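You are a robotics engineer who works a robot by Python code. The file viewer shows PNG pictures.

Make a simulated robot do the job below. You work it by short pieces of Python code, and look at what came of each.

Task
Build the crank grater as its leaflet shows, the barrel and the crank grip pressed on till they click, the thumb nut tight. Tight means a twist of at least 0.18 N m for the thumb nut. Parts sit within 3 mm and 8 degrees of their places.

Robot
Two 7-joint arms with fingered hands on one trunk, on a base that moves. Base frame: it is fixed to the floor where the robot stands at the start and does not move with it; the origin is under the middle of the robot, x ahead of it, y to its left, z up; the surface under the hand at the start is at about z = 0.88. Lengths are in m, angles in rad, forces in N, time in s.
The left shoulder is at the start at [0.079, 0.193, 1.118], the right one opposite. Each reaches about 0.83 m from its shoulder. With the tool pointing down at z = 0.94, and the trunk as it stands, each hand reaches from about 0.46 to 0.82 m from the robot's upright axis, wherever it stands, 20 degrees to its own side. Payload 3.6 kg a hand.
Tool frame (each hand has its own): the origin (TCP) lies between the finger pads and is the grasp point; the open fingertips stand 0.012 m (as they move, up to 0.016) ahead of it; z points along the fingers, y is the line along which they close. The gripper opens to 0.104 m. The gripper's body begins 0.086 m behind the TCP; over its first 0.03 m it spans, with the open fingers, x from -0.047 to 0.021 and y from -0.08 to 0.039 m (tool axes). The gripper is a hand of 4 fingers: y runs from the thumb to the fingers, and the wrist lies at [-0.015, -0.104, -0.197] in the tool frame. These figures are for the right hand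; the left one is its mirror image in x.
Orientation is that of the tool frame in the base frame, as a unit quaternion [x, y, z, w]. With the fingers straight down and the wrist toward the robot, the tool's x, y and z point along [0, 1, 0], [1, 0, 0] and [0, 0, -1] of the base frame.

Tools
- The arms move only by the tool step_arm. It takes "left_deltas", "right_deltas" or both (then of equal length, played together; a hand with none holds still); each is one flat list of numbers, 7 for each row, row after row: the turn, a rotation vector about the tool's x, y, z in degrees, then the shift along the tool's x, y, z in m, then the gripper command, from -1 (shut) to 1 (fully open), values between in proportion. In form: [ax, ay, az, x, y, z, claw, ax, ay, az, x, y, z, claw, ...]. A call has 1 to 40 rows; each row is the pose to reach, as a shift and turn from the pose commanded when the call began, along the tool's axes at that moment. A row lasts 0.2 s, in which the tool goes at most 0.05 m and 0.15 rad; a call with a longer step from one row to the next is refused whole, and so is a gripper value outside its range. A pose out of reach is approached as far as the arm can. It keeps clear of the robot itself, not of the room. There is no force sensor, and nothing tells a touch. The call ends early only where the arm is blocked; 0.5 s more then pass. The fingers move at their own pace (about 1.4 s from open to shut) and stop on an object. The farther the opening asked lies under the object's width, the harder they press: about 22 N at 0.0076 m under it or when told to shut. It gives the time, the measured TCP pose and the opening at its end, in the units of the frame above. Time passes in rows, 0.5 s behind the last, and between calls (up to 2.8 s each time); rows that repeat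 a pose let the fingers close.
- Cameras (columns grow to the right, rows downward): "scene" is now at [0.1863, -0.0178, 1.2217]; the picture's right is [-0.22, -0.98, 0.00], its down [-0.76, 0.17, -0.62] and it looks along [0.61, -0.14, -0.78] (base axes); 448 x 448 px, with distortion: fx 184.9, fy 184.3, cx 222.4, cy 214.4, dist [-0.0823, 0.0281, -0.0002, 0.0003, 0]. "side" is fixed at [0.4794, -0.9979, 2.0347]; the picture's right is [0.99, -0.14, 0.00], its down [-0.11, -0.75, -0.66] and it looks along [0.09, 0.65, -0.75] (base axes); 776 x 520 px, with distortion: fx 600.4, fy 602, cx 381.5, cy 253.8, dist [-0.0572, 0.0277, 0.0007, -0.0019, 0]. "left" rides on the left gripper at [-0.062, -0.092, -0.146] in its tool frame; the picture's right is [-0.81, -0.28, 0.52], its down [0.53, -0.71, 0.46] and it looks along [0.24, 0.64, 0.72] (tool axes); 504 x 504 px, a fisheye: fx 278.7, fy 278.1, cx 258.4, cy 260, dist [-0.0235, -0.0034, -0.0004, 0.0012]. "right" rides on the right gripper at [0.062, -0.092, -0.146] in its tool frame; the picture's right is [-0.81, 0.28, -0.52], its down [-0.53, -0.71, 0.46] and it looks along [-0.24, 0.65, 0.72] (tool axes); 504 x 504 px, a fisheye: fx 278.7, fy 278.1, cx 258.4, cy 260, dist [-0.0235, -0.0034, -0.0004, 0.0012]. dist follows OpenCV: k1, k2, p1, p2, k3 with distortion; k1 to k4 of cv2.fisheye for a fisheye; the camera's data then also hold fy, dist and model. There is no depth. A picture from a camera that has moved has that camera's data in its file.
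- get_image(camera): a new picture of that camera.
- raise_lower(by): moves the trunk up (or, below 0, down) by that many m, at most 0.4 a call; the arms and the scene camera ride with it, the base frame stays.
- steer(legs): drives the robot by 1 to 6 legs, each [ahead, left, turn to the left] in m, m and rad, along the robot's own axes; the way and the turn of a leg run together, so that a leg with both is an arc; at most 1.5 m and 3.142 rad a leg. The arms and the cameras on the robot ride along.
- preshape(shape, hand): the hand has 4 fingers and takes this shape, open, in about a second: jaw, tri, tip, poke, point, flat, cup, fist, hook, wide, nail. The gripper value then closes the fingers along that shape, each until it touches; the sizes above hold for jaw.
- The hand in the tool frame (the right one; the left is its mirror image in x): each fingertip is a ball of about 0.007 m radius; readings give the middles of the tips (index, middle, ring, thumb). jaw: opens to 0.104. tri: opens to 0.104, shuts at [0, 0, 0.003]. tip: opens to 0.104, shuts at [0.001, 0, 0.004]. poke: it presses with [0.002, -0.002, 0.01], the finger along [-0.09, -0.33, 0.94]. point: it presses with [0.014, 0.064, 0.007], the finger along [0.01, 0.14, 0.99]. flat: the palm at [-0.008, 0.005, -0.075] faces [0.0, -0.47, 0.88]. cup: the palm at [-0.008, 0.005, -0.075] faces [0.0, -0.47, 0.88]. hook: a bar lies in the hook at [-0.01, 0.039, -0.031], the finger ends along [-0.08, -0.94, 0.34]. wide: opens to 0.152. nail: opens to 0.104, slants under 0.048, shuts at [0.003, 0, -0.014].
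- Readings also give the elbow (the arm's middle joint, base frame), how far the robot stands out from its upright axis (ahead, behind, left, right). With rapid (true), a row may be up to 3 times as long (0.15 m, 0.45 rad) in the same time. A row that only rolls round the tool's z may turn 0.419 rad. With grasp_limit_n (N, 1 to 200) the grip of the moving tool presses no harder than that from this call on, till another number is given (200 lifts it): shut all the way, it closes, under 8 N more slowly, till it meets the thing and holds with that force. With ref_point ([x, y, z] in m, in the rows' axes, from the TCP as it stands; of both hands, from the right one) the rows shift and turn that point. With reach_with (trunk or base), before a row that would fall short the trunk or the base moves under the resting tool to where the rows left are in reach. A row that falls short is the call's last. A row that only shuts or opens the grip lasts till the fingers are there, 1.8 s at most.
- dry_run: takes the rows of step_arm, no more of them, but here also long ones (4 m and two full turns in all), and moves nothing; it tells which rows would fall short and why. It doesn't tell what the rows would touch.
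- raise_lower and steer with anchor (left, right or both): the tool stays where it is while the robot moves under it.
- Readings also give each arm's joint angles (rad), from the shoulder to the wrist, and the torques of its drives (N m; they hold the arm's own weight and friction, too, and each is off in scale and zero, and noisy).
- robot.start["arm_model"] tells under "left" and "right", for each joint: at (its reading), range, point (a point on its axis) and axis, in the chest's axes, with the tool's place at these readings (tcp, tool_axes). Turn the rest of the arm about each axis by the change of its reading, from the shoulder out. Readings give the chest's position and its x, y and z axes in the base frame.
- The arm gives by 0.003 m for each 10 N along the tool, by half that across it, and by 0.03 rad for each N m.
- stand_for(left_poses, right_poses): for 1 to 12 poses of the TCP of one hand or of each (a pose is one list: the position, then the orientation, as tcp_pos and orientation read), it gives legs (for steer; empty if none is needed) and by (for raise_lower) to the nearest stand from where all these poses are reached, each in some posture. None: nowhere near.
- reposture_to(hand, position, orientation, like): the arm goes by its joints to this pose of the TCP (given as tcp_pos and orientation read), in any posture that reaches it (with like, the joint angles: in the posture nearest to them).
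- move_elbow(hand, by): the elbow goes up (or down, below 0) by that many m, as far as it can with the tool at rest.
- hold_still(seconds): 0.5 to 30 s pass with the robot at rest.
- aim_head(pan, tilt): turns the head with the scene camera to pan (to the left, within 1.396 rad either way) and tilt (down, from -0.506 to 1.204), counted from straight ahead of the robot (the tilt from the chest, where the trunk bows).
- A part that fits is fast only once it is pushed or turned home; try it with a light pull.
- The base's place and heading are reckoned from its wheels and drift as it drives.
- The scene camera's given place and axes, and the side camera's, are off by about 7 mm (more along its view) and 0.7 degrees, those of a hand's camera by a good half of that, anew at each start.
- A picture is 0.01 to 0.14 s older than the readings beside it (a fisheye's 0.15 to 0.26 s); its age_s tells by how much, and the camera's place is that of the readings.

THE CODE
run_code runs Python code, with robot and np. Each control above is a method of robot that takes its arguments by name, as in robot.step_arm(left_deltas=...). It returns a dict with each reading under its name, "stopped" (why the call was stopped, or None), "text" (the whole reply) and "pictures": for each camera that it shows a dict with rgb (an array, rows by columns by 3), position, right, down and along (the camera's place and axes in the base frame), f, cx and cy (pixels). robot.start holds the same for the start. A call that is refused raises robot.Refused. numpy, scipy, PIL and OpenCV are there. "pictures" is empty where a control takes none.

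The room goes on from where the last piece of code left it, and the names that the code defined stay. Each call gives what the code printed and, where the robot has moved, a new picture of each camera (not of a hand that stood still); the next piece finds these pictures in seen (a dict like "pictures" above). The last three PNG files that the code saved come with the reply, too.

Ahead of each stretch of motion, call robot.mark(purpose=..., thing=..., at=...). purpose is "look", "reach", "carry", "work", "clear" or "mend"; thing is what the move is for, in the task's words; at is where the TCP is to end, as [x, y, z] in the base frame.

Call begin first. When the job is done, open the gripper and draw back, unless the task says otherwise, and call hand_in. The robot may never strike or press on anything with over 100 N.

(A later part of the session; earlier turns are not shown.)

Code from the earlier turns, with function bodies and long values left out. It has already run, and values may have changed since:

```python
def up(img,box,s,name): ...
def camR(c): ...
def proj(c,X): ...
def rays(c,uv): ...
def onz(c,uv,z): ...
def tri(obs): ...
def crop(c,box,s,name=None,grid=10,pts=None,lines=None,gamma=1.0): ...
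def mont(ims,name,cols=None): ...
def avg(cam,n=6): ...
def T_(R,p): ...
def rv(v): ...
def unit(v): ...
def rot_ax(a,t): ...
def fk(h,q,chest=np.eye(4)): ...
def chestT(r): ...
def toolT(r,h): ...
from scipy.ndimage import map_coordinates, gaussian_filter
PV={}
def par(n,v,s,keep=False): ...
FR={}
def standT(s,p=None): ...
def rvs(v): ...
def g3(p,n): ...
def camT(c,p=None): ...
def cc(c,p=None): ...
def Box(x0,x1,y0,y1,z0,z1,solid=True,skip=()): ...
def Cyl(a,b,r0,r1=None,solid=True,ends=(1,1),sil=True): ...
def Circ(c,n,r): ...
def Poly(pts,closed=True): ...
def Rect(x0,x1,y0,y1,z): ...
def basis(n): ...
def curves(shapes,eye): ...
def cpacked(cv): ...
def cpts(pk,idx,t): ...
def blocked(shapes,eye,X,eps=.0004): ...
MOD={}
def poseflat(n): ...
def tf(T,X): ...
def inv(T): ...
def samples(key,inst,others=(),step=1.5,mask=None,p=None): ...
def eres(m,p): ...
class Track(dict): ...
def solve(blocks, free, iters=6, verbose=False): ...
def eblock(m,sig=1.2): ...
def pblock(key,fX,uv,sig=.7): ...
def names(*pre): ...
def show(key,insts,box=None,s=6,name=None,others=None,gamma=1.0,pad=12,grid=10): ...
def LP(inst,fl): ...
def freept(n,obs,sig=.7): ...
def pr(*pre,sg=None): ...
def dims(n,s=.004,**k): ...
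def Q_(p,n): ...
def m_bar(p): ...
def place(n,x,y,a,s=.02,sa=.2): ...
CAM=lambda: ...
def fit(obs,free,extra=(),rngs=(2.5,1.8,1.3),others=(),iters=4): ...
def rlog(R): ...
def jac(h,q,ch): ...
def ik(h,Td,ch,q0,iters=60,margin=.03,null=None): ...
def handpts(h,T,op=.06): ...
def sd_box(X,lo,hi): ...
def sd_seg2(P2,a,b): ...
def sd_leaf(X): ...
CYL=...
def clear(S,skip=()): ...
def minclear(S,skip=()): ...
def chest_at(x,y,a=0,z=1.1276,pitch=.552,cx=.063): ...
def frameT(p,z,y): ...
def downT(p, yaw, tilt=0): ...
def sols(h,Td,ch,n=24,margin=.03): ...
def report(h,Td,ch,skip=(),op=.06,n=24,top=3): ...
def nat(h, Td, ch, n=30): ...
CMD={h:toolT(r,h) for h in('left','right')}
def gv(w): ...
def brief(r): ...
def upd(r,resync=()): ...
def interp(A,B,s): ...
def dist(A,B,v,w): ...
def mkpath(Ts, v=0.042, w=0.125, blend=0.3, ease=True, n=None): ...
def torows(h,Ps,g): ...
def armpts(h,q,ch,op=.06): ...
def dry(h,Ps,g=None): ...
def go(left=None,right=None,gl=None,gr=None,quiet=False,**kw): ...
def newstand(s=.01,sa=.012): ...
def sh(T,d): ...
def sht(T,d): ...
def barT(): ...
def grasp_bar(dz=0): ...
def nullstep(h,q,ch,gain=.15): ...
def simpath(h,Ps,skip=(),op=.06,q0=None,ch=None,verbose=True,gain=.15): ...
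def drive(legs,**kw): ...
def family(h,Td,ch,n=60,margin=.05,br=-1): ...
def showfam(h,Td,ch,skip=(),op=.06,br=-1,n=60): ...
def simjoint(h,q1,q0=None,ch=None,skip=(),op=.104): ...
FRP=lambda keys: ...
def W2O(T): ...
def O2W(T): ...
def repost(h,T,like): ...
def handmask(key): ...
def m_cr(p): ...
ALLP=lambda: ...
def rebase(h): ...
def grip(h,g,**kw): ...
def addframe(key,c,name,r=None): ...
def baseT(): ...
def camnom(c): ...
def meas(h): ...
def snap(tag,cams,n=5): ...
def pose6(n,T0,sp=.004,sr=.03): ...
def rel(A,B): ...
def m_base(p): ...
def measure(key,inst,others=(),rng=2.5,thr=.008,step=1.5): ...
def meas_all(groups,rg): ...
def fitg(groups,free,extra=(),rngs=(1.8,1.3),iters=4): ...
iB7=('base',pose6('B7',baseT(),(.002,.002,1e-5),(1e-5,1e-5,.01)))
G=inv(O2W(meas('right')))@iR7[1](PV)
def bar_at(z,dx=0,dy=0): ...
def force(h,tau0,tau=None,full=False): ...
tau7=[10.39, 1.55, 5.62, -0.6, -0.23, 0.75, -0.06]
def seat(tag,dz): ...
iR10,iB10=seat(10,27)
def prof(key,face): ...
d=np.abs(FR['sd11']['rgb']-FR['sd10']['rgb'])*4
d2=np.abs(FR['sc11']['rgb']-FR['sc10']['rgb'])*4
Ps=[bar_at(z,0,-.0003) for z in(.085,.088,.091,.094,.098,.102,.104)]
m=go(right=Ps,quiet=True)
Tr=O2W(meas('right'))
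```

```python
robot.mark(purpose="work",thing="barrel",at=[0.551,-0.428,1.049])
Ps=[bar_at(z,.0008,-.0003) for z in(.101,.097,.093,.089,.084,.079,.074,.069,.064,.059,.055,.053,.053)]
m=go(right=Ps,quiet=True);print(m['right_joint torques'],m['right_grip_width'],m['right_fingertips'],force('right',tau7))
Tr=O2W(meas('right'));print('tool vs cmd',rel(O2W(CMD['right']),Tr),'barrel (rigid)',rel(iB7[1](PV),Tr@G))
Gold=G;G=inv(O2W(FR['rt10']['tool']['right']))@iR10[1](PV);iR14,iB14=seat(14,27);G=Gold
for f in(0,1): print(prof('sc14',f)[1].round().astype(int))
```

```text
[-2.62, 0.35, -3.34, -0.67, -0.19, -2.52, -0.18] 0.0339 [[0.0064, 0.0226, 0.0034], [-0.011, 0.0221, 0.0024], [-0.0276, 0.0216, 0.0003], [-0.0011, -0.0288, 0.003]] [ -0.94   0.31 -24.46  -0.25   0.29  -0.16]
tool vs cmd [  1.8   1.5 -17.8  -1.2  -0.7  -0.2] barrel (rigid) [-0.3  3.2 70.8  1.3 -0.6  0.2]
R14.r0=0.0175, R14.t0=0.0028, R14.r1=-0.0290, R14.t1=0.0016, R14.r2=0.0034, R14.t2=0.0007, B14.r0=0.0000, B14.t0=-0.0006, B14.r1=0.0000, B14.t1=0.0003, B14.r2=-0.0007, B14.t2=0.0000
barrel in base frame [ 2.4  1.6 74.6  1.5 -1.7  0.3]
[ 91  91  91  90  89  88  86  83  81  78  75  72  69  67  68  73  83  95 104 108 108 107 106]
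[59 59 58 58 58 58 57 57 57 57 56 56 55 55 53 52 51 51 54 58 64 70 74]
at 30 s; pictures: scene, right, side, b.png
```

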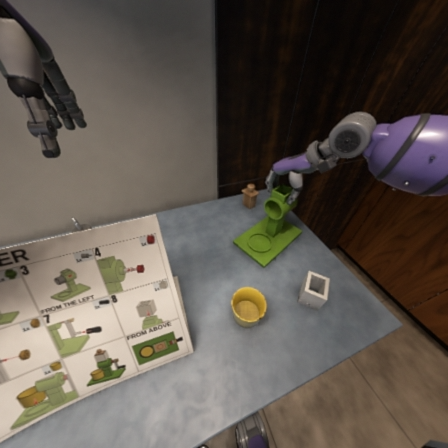

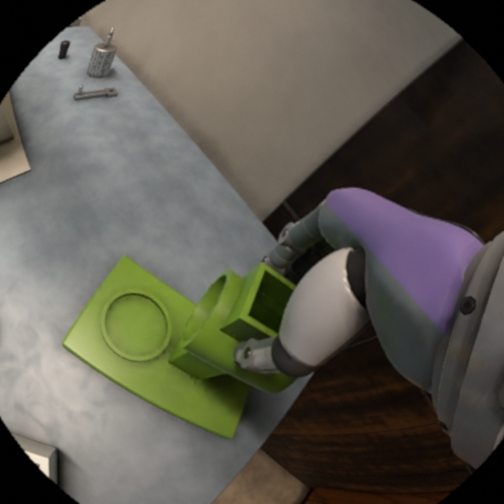

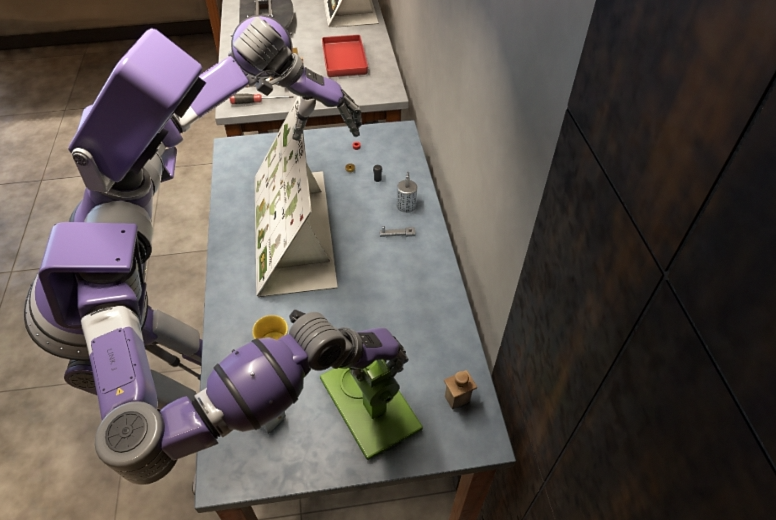

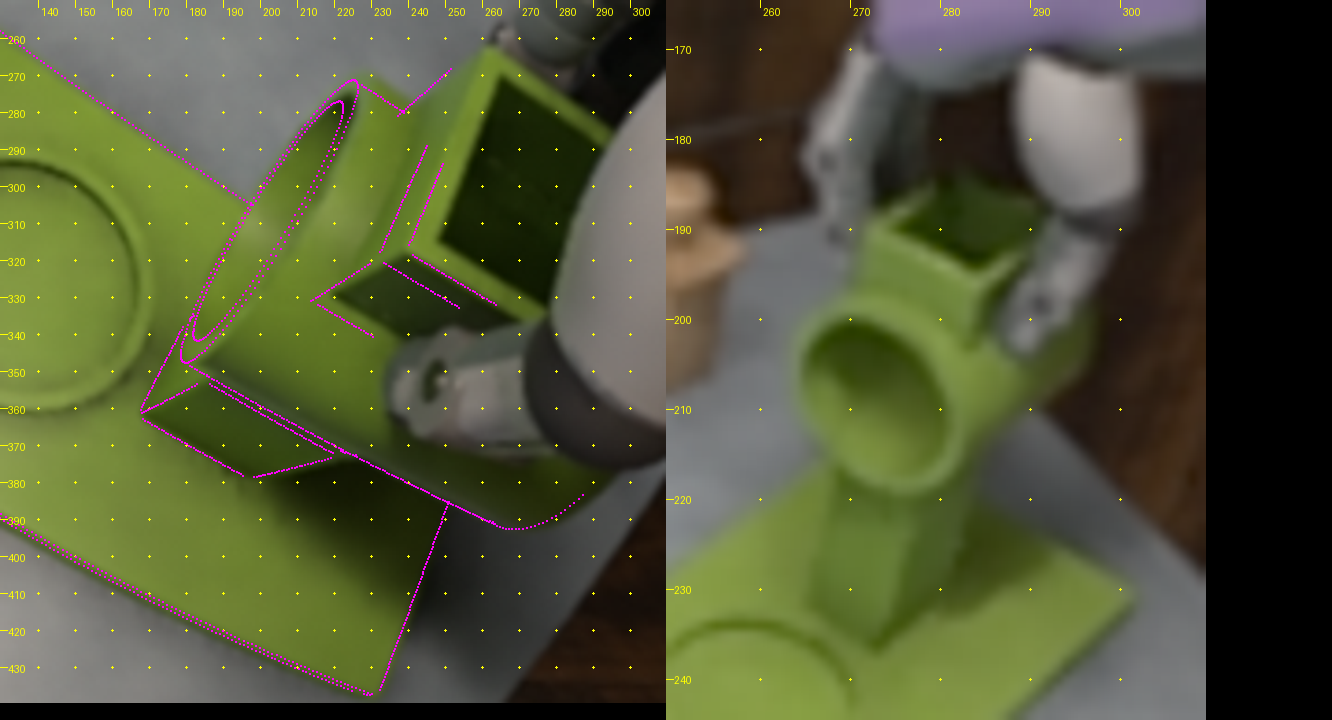

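```python
def seat2(tag,new=True,free6=False):
    if new: snap(tag,['right','scene','side'])
    FR[f'sc{tag}']['mask']=FR['sc10']['mask'];FR[f'sd{tag}']['mask']=FR['sd10']['mask']
    iRx=('bar',pose6(f'R{tag}',iR10[1](PV)));iBx=('base',pose6(f'B{tag}',iB10[1](PV),.003 if free6 else(.002,.002,1e-5),.03 if free6 else(1e-5,1e-5,.01)))
    fit([(k+str(tag),i) for k in('rt','sc','sd') for i in(iRx,iBx)],names(f'R{tag}',f'B{tag}',f'rt{tag}',f'sc{tag}'),rngs=(4,3,2,1.4),others=[iRx,iBx]);pr(f'R{tag}',f'B{tag}')
    print('barrel in base frame',rel(iBx[1](PV),iRx[1](PV)))
    mont([show(f'rt{tag}',[iRx,iBx],box=(130,250,310,440),s=3.7),crop(FR[f'sc{tag}'],(250,165,310,245),9,gamma=.7)],'b.png');return iRx,iBx
iR14,iB14=seat2(14,False)
Ps=[bar_at(z,.0008,-.0003) for z in(.059,.066,.072,.076,.079,.081,.081)]
m=go(right=Ps,quiet=True);print(m['right_joint torques'],m['right_grip_width'],force('right',tau7))
Tr=O2W(meas('right'));print('tool vs cmd',rel(O2W(CMD['right']),Tr),'barrel (rigid)',rel(iB7[1](PV),Tr@G))
iR15,iB15=seat2(15,True,True)
for f in(0,1): print(prof('sc15',f)[1].round().astype(int))
```

```text
R14.r0=-0.0082, R14.t0=-0.0003, R14.r1=0.0063, R14.t1=-0.0005, R14.r2=0.0094, R14.t2=-0.0004, B14.r0=-0.0000, B14.t0=0.0000, B14.r1=0.0000, B14.t1=-0.0003, B14.r2=-0.0002, B14.t2=0.0000
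barrel in base frame [-0.1 -1.6 79.  -0.4  0.4  0.5]
[16.58, 2.4, 9.5, -0.14, -0.15, 2.01, 0.23] 0.0314 [-1.14  0.37 11.8   0.02 -0.16 -0.21]
tool vs cmd [-0.4  0.7  4.9 -0.2  0.  -0.3] barrel (rigid) [ 1.3  0.6 76.1  0.2  0.   0.3]
R15.r0=-0.0006, R15.t0=0.0008, R15.r1=0.0053, R15.t1=-0.0002, R15.r2=-0.0074, R15.t2=0.0020, B15.r0=-0.0077, B15.t0=0.0007, B15.r1=-0.0011, B15.t1=-0.0001, B15.r2=-0.0014, B15.t2=0.0009
barrel in base frame [ 0.4 -2.1 80.5  0.5  0.5 -0.4]
[ 90  90  90  90  90  89  88  87  86  84  81  76  72  70  68  67  68  74  85  95 102 104 104]
[58 58 58 57 57 56 56 56 56 56 55 54 54 53 52 52 51 50 50 52 57 62 67]
at 32 s; pictures: scene, right, left, side, b.png
```

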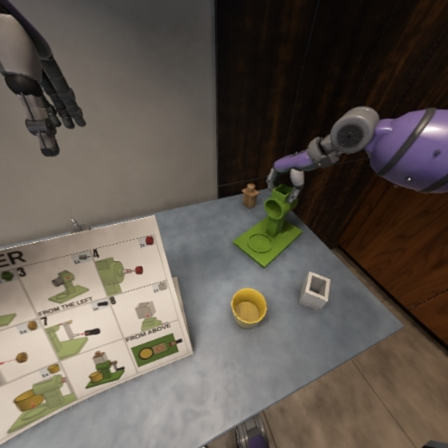

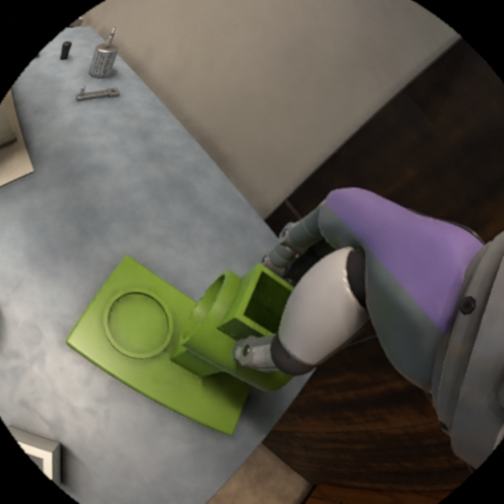

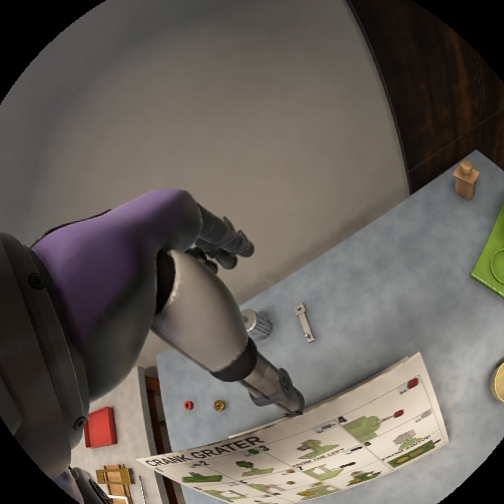

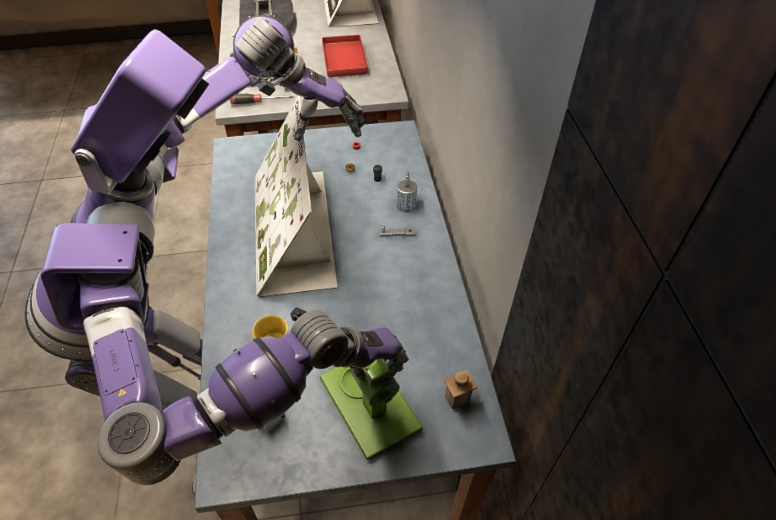

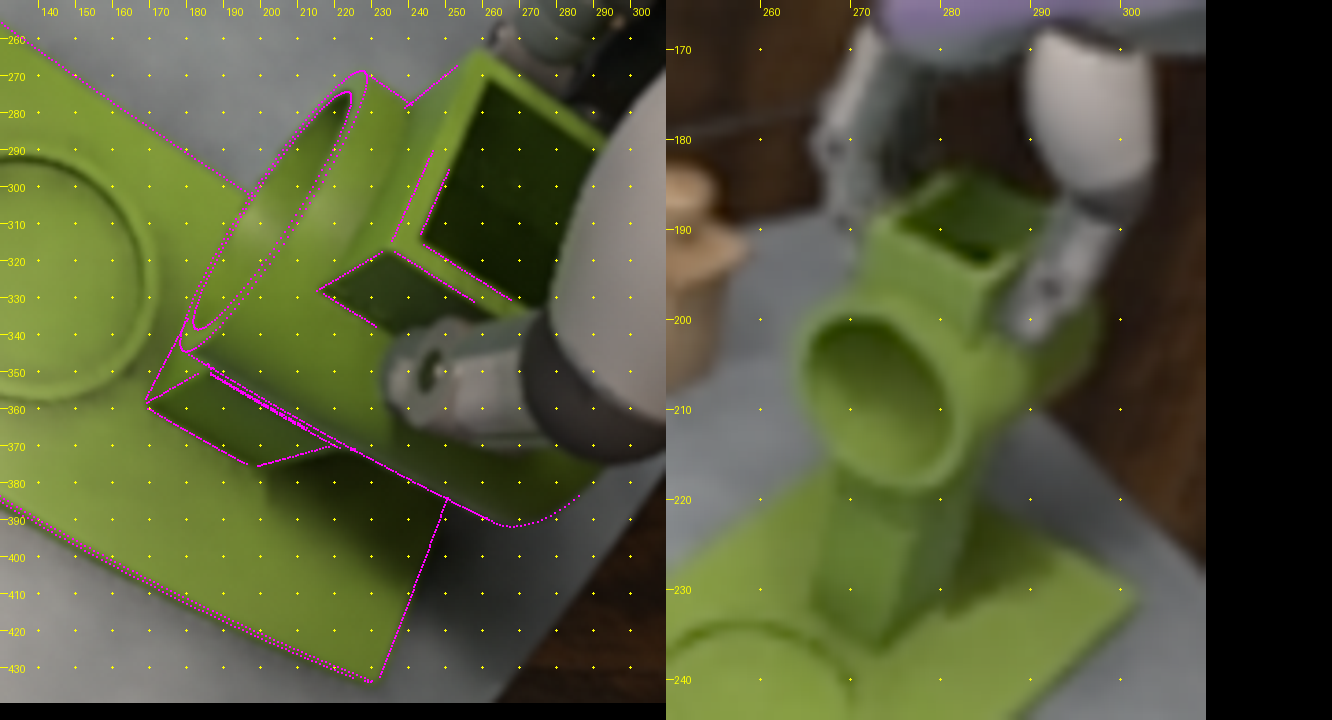

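```python
Ps=[bar_at(z,.0008,-.0003) for z in(.0835,.086,.086)]
m=go(right=Ps,quiet=True);print(m['right_joint torques'],m['right_grip_width'],force('right',tau7))
Tr=O2W(meas('right'));print('tool vs cmd',rel(O2W(CMD['right']),Tr),'barrel (rigid)',rel(iB7[1](PV),Tr@G))
snap(16,['right','scene','side']);D=Tr@inv(O2W(FR['rt15']['tool']['right']))
FR['sc16']['mask']=FR['sc10']['mask'];FR['sd16']['mask']=FR['sd10']['mask']
iRx=('bar',pose6('R16',D@iR15[1](PV)));iBx=('base',pose6('B16',iB15[1](PV),.004,.04))
fit([(k+'16',i) for k in('rt','sc','sd') for i in(iRx,iBx)],names('R16','B16','rt16','sc16'),rngs=(4,3,2,1.4),others=[iRx,iBx]);pr('R16','B16')
print('barrel in base frame',rel(iBx[1](PV),iRx[1](PV)))
for f in(0,1): print(prof('sc16',f)[1].round().astype(int))
mont([crop(FR[k],(225,175,310,275),6,gamma=.7) for k in('sc15','sc16')],'b.png')
d=np.abs(FR['sd16']['rgb']-FR['sd14']['rgb'])*4;crop(d,(310,330,430,470),5,'c.png')
```

```text
[12.85, 1.53, 6.81, -0.4, -0.04, 0.96, 0.13] 0.0315 [-1.16  0.55  4.67 -0.05  0.1  -0.14]
tool vs cmd [ 1.1  0.1  1.4 -0.3 -0.3 -0.3] barrel (rigid) [ 0.1  0.3 84.6  0.3 -0.2  0.3]
R16.r0=-0.0074, R16.t0=0.0007, R16.r1=-0.0005, R16.t1=-0.0000, R16.r2=-0.0040, R16.t2=0.0006, B16.r0=0.0081, B16.t0=-0.0002, B16.r1=-0.0018, B16.t1=-0.0008, B16.r2=0.0025, B16.t2=0.0010
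barrel in base frame [ 0.2 -1.  88.6 -0.2  0.3 -0.8]
[91 92 92 93 93 93 93 94 94 94 92 87 77 67 58 52 53 59 65 68 68 69 73]
[59 58 58 57 57 57 57 56 55 52 48 42 36 31 28 30 34 39 43 46 46 46 46]
at 33 s; pictures: scene, right, side, b.png, c.png
```

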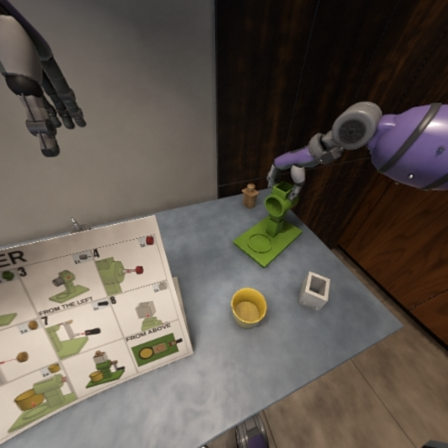

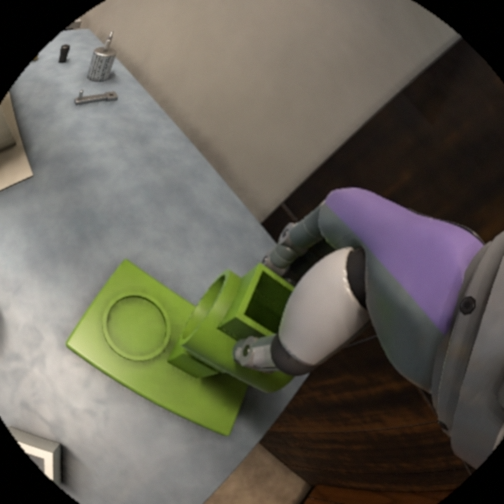

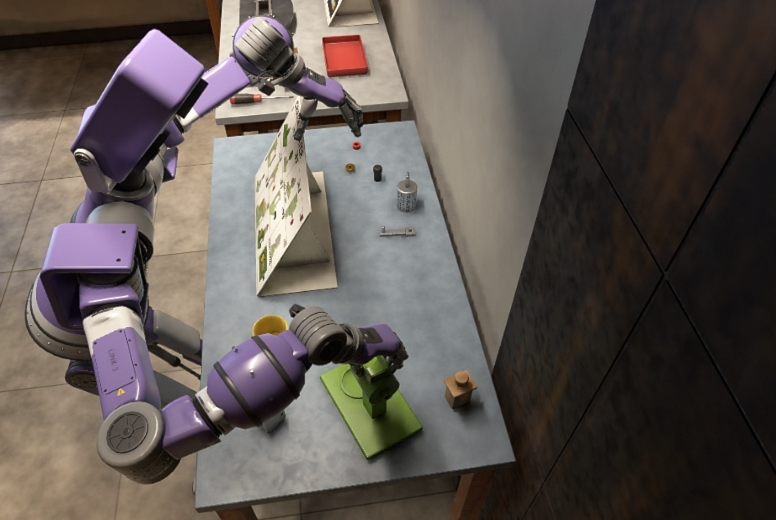

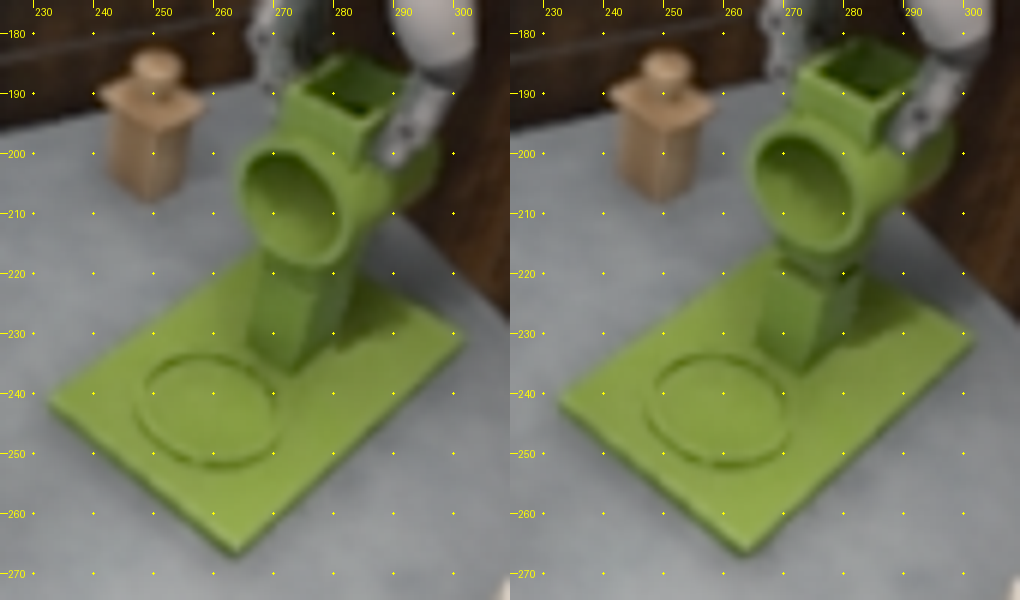

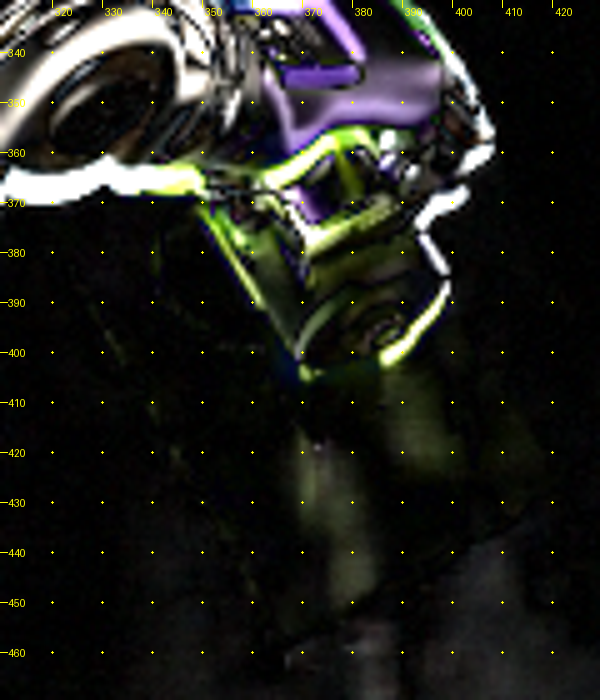

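```python
robot.mark(purpose="mend",thing="barrel",at=[0.551,-0.428,1.045])
Ps=[bar_at(z,.0008,-.0003) for z in(.091,.097,.101,.101,.098,.093,.088,.083,.078,.073,.068,.064,.061,.061)]
m=go(right=Ps,quiet=True);print(m['right_joint torques'],m['right_grip_width'],force('right',tau7))
Tr=O2W(meas('right'));print('tool vs cmd',rel(O2W(CMD['right']),Tr),'barrel (rigid)',rel(iB7[1](PV),Tr@G))
iR17,iB17=seat2(17)
Ps=[bar_at(z,.0008,-.0003) for z in(.056,.051,.046,.042,.040,.040)]
m=go(right=Ps,quiet=True);print(m['right_joint torques'],m['right_grip_width'],force('right',tau7))
Tr=O2W(meas('right'));print('tool vs cmd',rel(O2W(CMD['right']),Tr),'barrel (rigid)',rel(iB7[1](PV),Tr@G))
iR18,iB18=seat2(18)
mont([crop(FR[k],(360,375,405,420),9,gamma=.45) for k in('sd9','sd14','sd17','sd18')],'c.png')
```

```text
[2.02, 1.67, 0.11, 0.77, 0.23, -1.52, -0.04] 0.0323 [ -5.33   0.99 -13.97  -0.14  -0.12  -0.2 ]
tool vs cmd [  1.5   1.1 -10.   -1.1  -0.6  -0.2] barrel (rigid) [ 0.   2.6 71.   1.1 -0.6  0.2]
R17.r0=-0.0127, R17.t0=-0.0004, R17.r1=0.0038, R17.t1=-0.0005, R17.r2=-0.0021, R17.t2=-0.0007, B17.r0=0.0000, B17.t0=0.0001, B17.r1=-0.0000, B17.t1=-0.0002, B17.r2=0.0006, B17.t2=-0.0000
barrel in base frame [-0.3 -1.7 78.7 -0.6  0.3 -0.2]
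STOPPED stopped in row 6 (right hand): the arm was blocked; the commanded pose is now the measured one
[8.57, 1.32, 4.54, -1.53, -0.73, 1.05, -0.1] 0.0327 [ 4.62 -0.64 -5.22  0.12 -0.1   0.01]
tool vs cmd [ 0.3 -0.6 -0.3 -0.1  0.1  0.1] barrel (rigid) [ 1.   4.9 72.2  1.5 -1.   0. ]
R18.r0=-0.0284, R18.t0=-0.0006, R18.r1=0.0066, R18.t1=-0.0007, R18.r2=-0.0031, R18.t2=-0.0004, B18.r0=0.0000, B18.t0=-0.0004, B18.r1=-0.0000, B18.t1=-0.0003, B18.r2=-0.0002, B18.t2=0.0000
barrel in base frame [ 0.1 -1.8 79.  -1.5  0.5 -0.2]
at 37 s; pictures: scene, right, side, b.png, c.png
```

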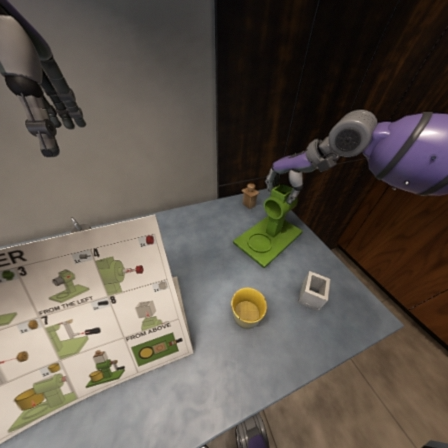

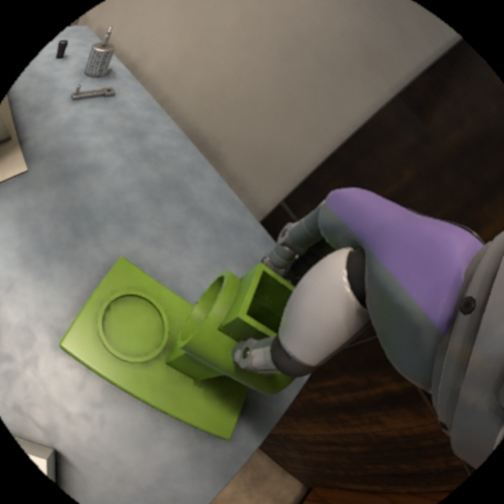

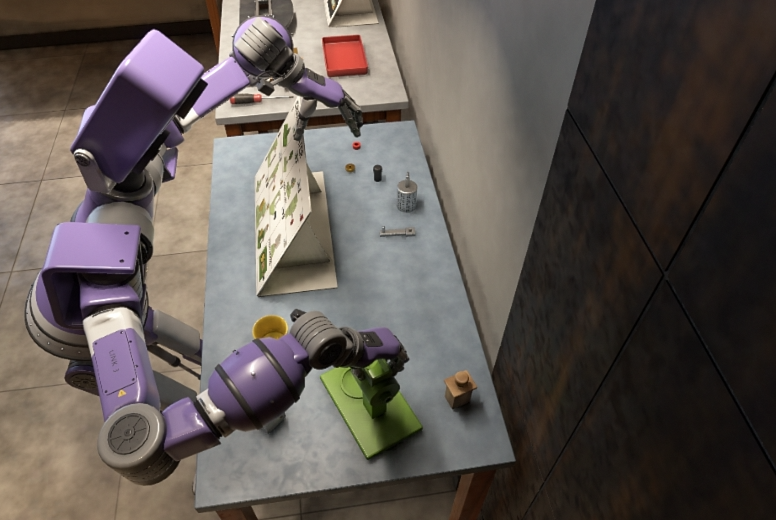

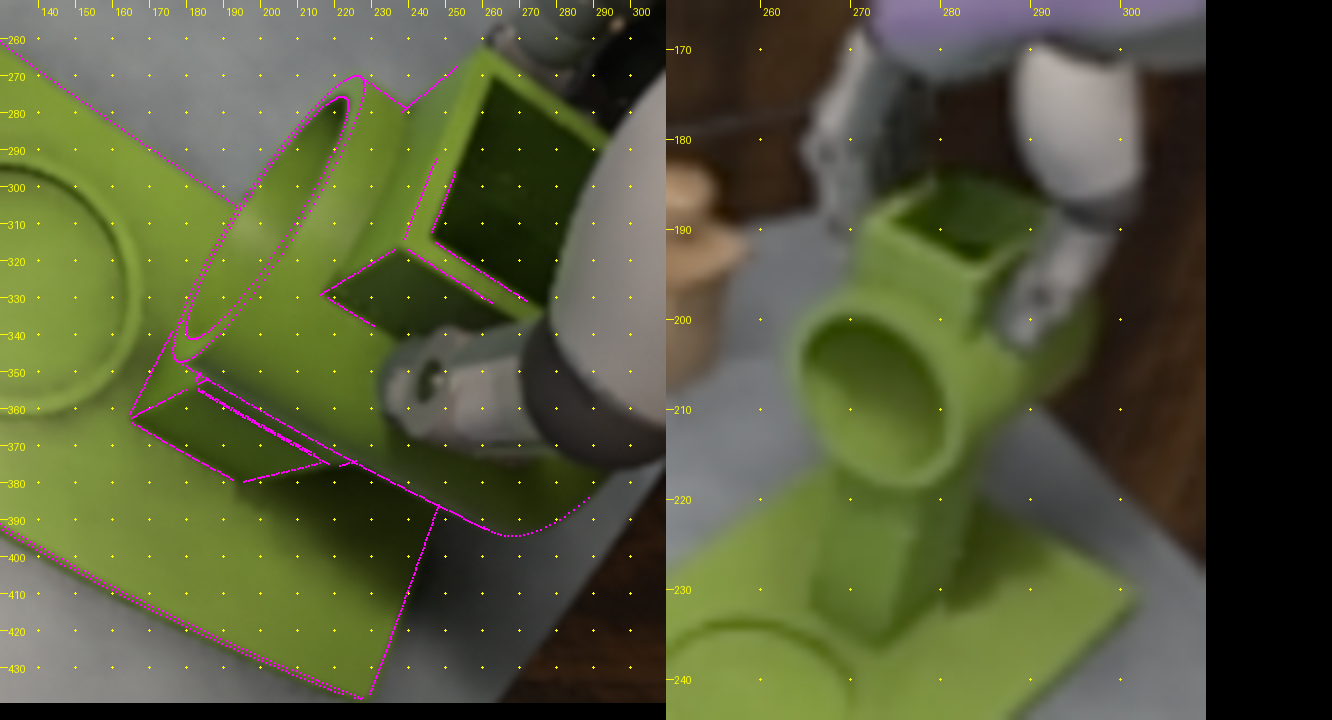

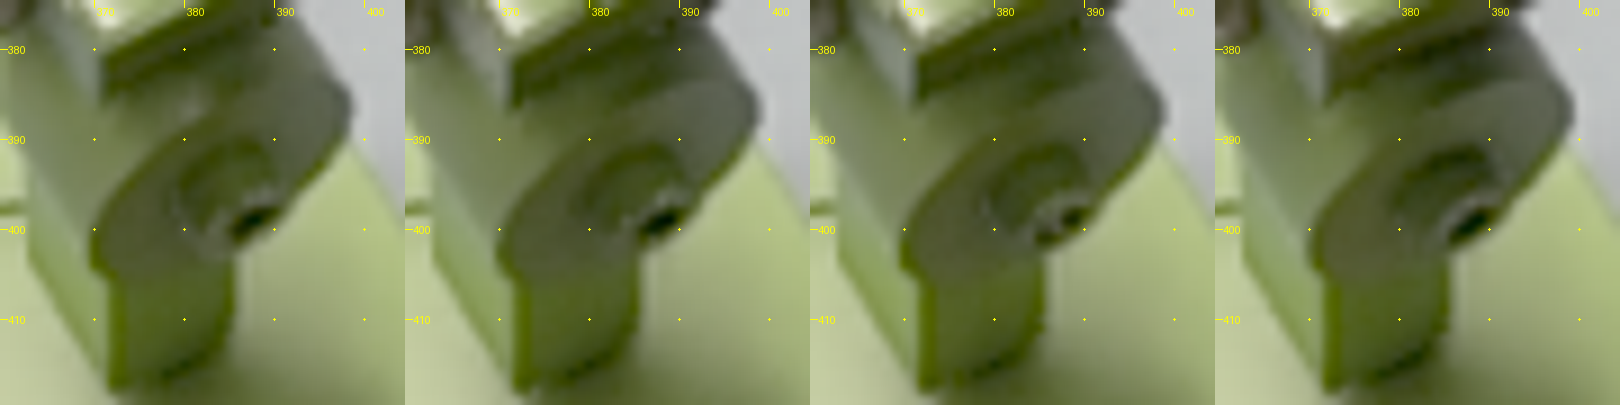

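```python
robot.mark(purpose="work",thing="barrel",at=[0.551,-0.428,1.048])
rebase('right')
Ps=[interp(CMD['right'],bar_at(.0775,.0008,.0005),s) for s in(.4,.8,1,1)]
m=go(right=Ps,quiet=True);print(m['right_joint torques'],m['right_grip_width'],force('right',tau7))
Tr=O2W(meas('right'));print('tool vs cmd',rel(O2W(CMD['right']),Tr),'barrel (rigid)',rel(iB7[1](PV),Tr@G))
iR19,iB19=seat2(19)
for f in(0,1): print(prof('sc19',f)[1].round().astype(int))
```

```text
[11.34, 3.47, 6.36, -2.1, -1.03, 1.15, -0.16] 0.0319 [ 2.19 -3.8   0.96  0.2  -0.18  0.03]
tool vs cmd [-1.3  2.7  4.1 -0.  -0.1 -0.4] barrel (rigid) [ 2.2  3.4 73.4  0.  -0.1  0.4]
R19.r0=0.0206, R19.t0=0.0015, R19.r1=-0.0043, R19.t1=0.0026, R19.r2=-0.0015, R19.t2=-0.0012, B19.r0=0.0000, B19.t0=0.0004, B19.r1=-0.0000, B19.t1=0.0001, B19.r2=0.0001, B19.t2=0.0000
barrel in base frame [ 1.3  1.1 78.2  1.3 -0.2 -0.1]
[ 90  90  90  89  89  88  87  86  86  84  82  79  76  72  69  68  71  80  92 100 105 105 103]
[58 58 58 58 58 58 58 57 57 56 56 56 55 54 54 54 53 52 52 52 55 59 63]
at 38 s; pictures: scene, side, b.png
```

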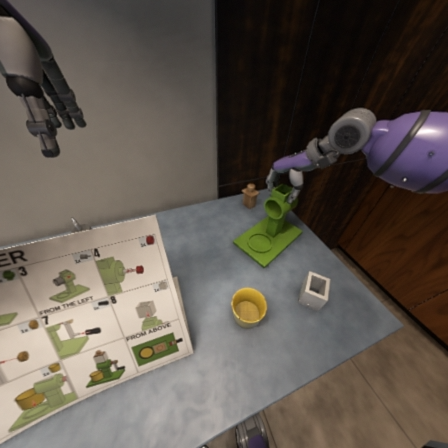

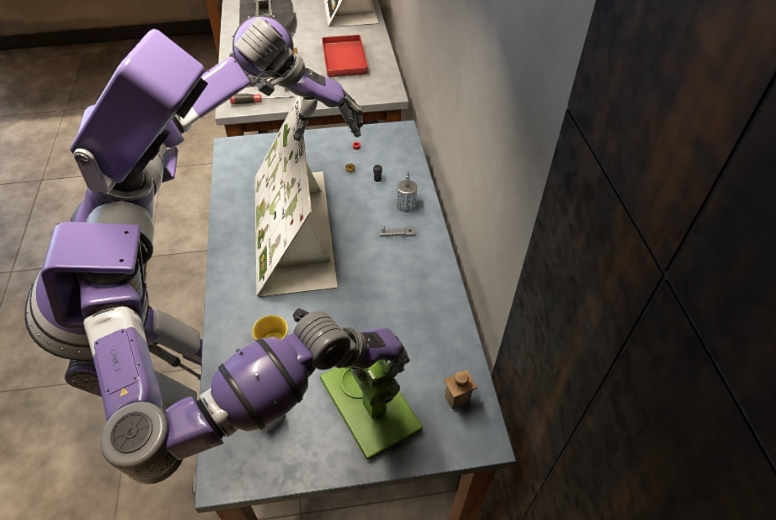

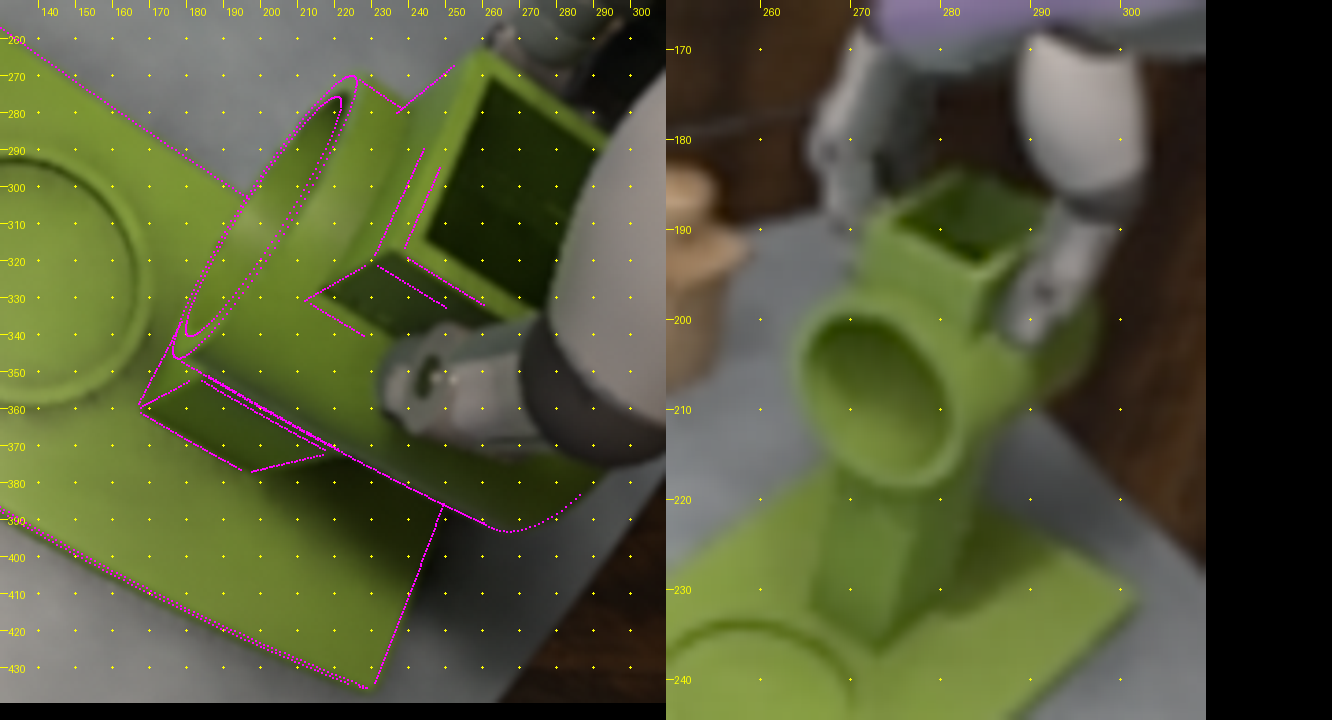

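```python
rebase('right');A=CMD['right']
m=go(right=[sh(A,(0,0,.0018)),sh(A,(0,0,.003)),sh(A,(0,0,.003))],quiet=True);print(m['right_joint torques'],force('right',tau7))
Tr=O2W(meas('right'));print('tool vs cmd',rel(O2W(CMD['right']),Tr),'barrel (rigid)',rel(iB7[1](PV),Tr@G))
snap(20,['scene','right','side'])
for f in(0,1): print(prof('sc20',f)[1].round().astype(int))
mont([crop(FR[k],(255,195,295,245),9,gamma=.7) for k in('sc19','sc20')],'b.png')
```

```text
[12.55, 3.55, 7.18, -1.57, -0.84, 1.31, -0.07] [ 0.86 -3.1   3.75  0.16 -0.23 -0.04]
tool vs cmd [-0.2 -0.6  2.6  0.   0.   0. ] barrel (rigid) [ 2.4  2.8 73.9  0.  -0.   0.3]
[ 89  89  89  89  89  88  87  87  86  85  83  80  76  73  71  71  75  83  94 101 105 104 102]
[56 56 56 56 56 56 56 55 55 54 54 54 53 53 53 52 52 51 50 51 55 60 66]
at 39 s; pictures: scene, side, b.png
```

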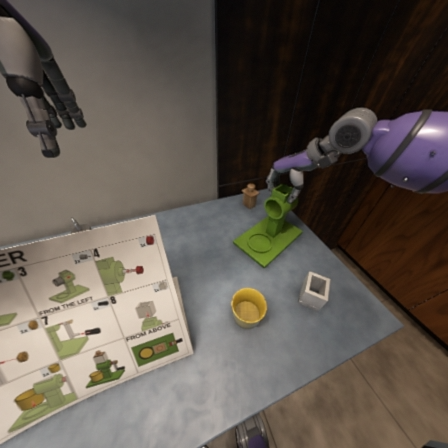

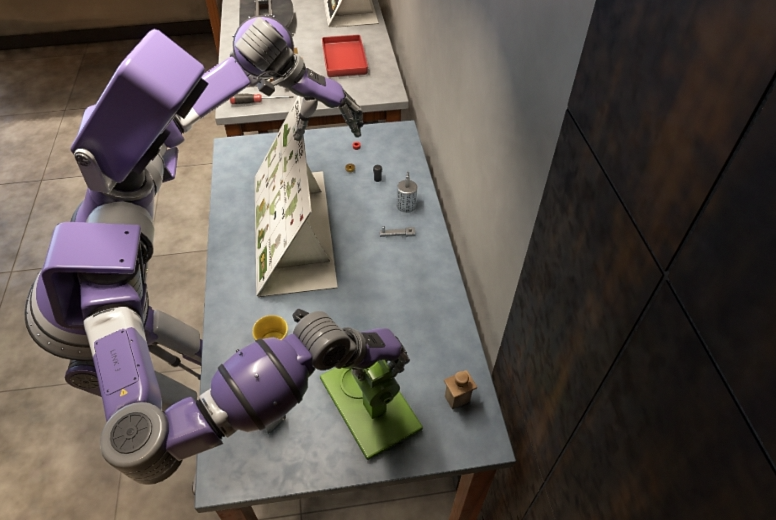

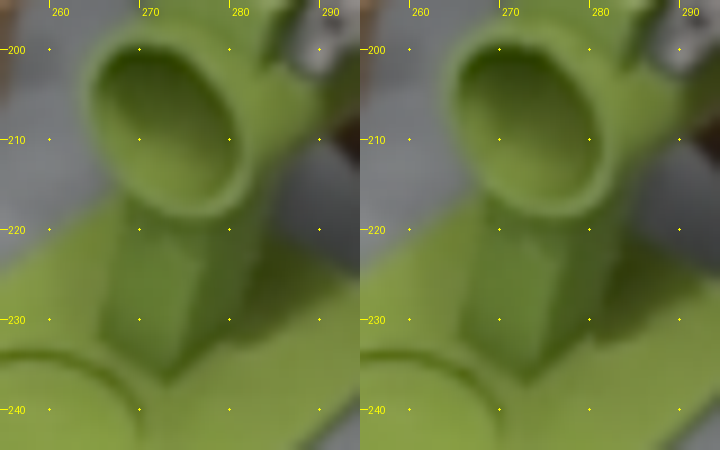

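```python
robot.mark(purpose="clear",thing="barrel",at=[0.52,-0.40,1.24])
A=sh(CMD['right'],(0,0,-.003))
m=go(right=[A,A,A],gr=[gv(.045),gv(.06),gv(.065)],quiet=True);rebase('right');A=CMD['right']
Ps=mkpath([A,sh(A,(0,0,.07)),downT((.52,-.38,1.24),-.2)]);simpath('right',Ps,gain=0,skip=('post',))
if dry('right',Ps): m=go(right=Ps,gr=gv(.065))
snap(21,['right','scene','side'])
CYL.pop('bar');CYL['post']=(.554,-.435,.05,1.07)
iB21=('base',pose6('B21',iB10[1](PV),(.002,.002,1e-5),(1e-5,1e-5,.01)));iR21=('bar',pose6('R21',iR10[1](PV)))
fit([(k+'21',i) for k in('rt','sc','sd') for i in(iR21,iB21)],names('R21','B21','rt21','sc21'),rngs=(3,2,1.4),others=[iR21,iB21]);pr('R21','B21')
print('barrel in base frame',rel(iB21[1](PV),iR21[1](PV)))
mont([show(k+'21',[iR21,iB21],s=600) for k in('rt','sc','sd')],'a.png',3)
```

```text
right 9 rows; err 0.0 lim (0.17, 6, 8) {} end q [ 2.22  1.1  -1.09  1.98  1.37 -1.84  0.97] elbow [ 0.271 -0.563  1.272]
dry: every row is in reach
right t 42.6 pos [0.5196, -0.3797, 1.2425] off(tool,mm) [ 0.2 -0.5 -2.5] deg [-0.04  0.41  0.15] w 0.0644 q [2.213, 1.103, -1.08, 1.979, 1.375, -1.84, 0.969] elb [0.2705, -0.5647, 1.271] chest [0.0977, -0.1032, 1.2279]
B21.r0=0.0000, B21.t0=-0.0001, B21.r1=0.0000, B21.t1=-0.0003, B21.r2=-0.0034, B21.t2=0.0000, R21.r0=-0.0078, R21.t0=0.0000, R21.r1=0.0246, R21.t1=0.0006, R21.r2=-0.0094, R21.t2=-0.0003
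barrel in base frame [ 0.4 -0.6 79.1 -0.4  1.5 -0.4]
at 43 s; pictures: scene, right, side, a.png
```

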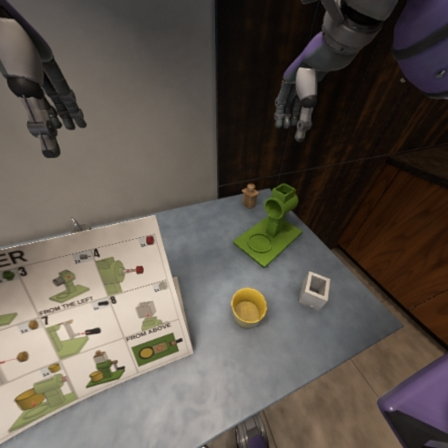

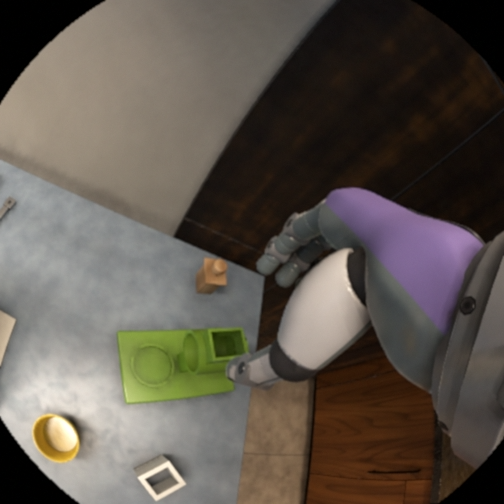

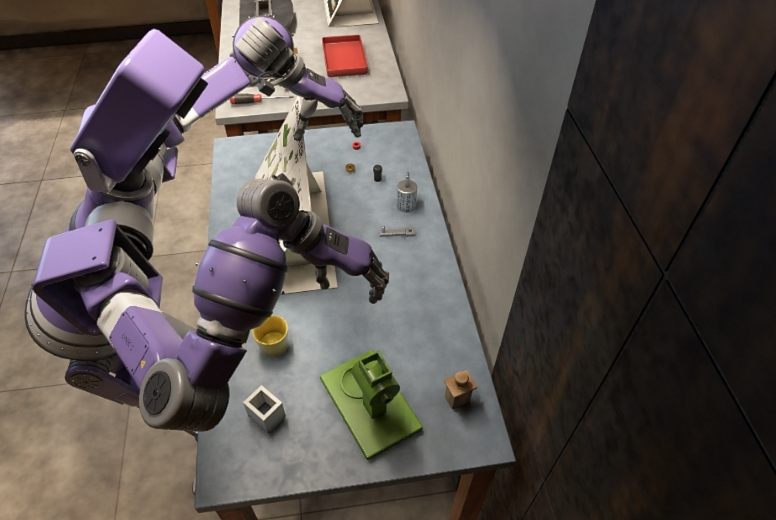

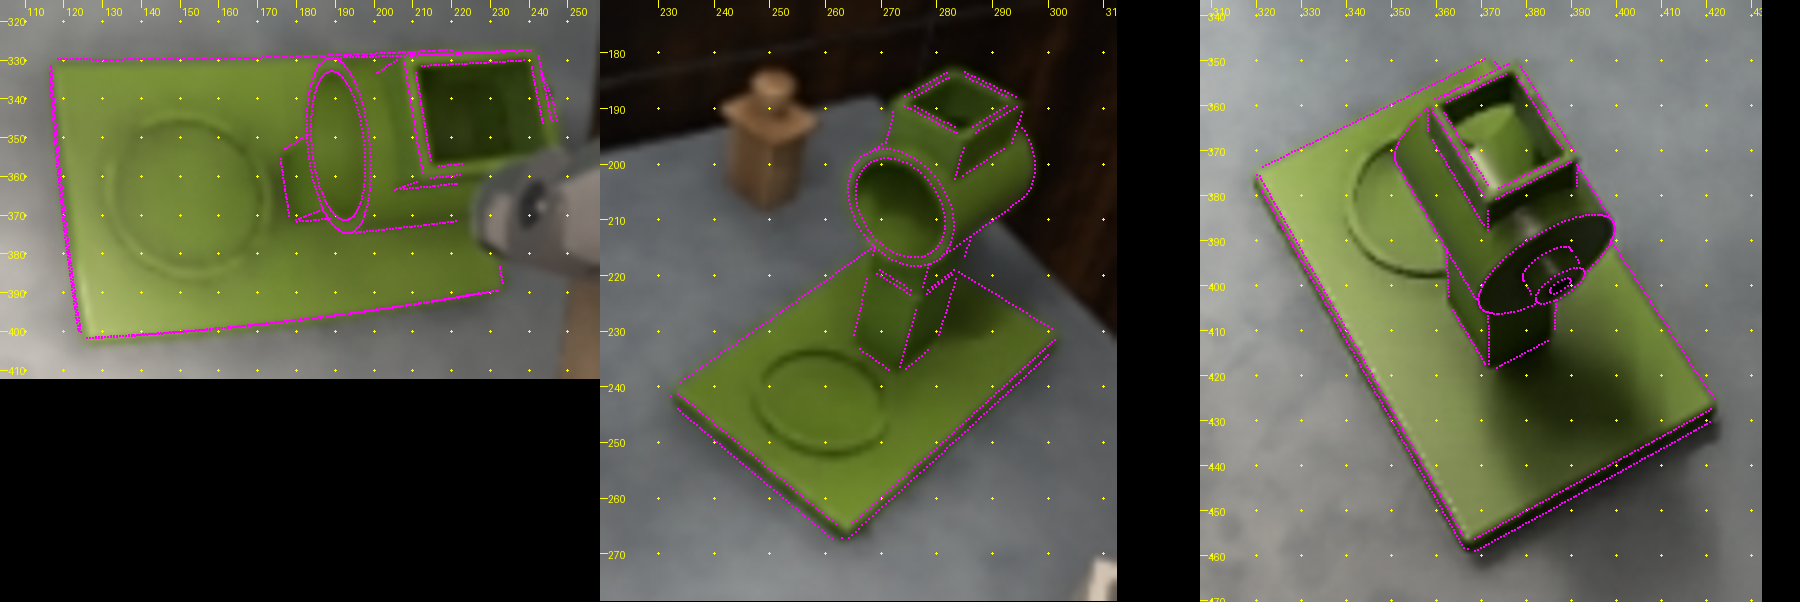

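```python
dims('col',r=.011,h=.012,ri=.0052,s=.002);dims('nut',r=.013,h=.009,ri=.003,s=.002);dims('grip',r=.0098,h0=.04,r1=.0115,h=.05,s=.003)
MOD['col']=lambda p:(lambda q:[Cyl((0,0,0),(0,0,q('h')),q('r')),Circ((0,0,q('h')),(0,0,1),q('ri'))])(Q_(p,'col'))
MOD['nut']=lambda p:(lambda q:[Cyl((0,0,0),(0,0,q('h')),q('r')),Circ((0,0,q('h')),(0,0,1),q('ri'))])(Q_(p,'nut'))
MOD['grip']=lambda p:(lambda q:[Cyl((0,0,0),(0,0,q('h0')),q('r'),ends=(1,0)),Cyl((0,0,q('h0')),(0,0,q('h')),q('r1'))])(Q_(p,'grip'))
Xc=tri([(cc('sd0'),(356,144)),(cc('lf3'),(188,404.5))]);Xn=tri([(cc('sd0'),(349.7,166.5)),(cc('lf3'),(219,404.5))]);Xg=tri([(cc('sd0'),(377.2,166.8)),(cc('rt6'),(55.5,60))]);print(Xc,Xn,Xg)
place('C',*Xc[0][:2],0,sa=1e-6);place('N',*Xn[0][:2],0,sa=1e-6);place('P',*Xg[0][:2],0,sa=1e-6)
iC=('col',poseflat('C'));iN=('nut',poseflat('N'));iP=('grip',poseflat('P'))
mont([show(k,[i],s=300,pad=6) for k,i in[('sd0',iC),('lf3',iC),('sd0',iN),('lf3',iN),('sd0',iP),('rt6',iP),('rt9',iP),('rt13',iN)]],'a.png',4)
mont([crop(FR[k],b,10,gamma=.8) for k,b in[('rt6',(75,35,115,100)),('rt9',(85,22,125,87)),('lf2',(255,250,310,300))]],'b.png')
chs=lambda x,y,a=0:chest_at(x,y,a,1.2265,.412,.040)
for y,yaw in((.72,-.3),(.78,-.5),(.85,-.5)):
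    print('collar',y,yaw);showfam('right',downT((*Xc[0][:2],.895),yaw),chs(.04,y),('table',),.04,n=30)
```

```text
(array([0.6159, 0.4078, 0.8958]), [array([-0.3,  0.4]), array([-0.5, -0.3])]) (array([0.586 , 0.3076, 0.8987]), [array([-0.3,  0.3]), array([-0.4, -0.3])]) (array([0.6617, 0.2679, 0.9223]), [array([0.5, 0.3]), array([-0.5, -0.2])])
Traceback (most recent call last):
  File "code42", line 9, in <module>
    mont([show(k,[i],s=300,pad=6) for k,i in[('sd0',iC),('lf3',iC),('sd0',iN),('lf3',iN),('sd0',iP),('rt6',iP),('rt9',iP),('rt13',iN)]],'a.png',4)
          ~~~~^^^^^^^^^^^^^^^^^^^
  File "code6", line 163, in show
    if box is None: box=(U[:,0].min()-pad,U[:,1].min()-pad,U[:,0].max()+pad,U[:,1].max()+pad)
                         ~~~~~~~~~~^^
ValueError: zero-size array to reduction operation minimum which has no identity
at 43 s; pictures: none, as the robot has not moved
```

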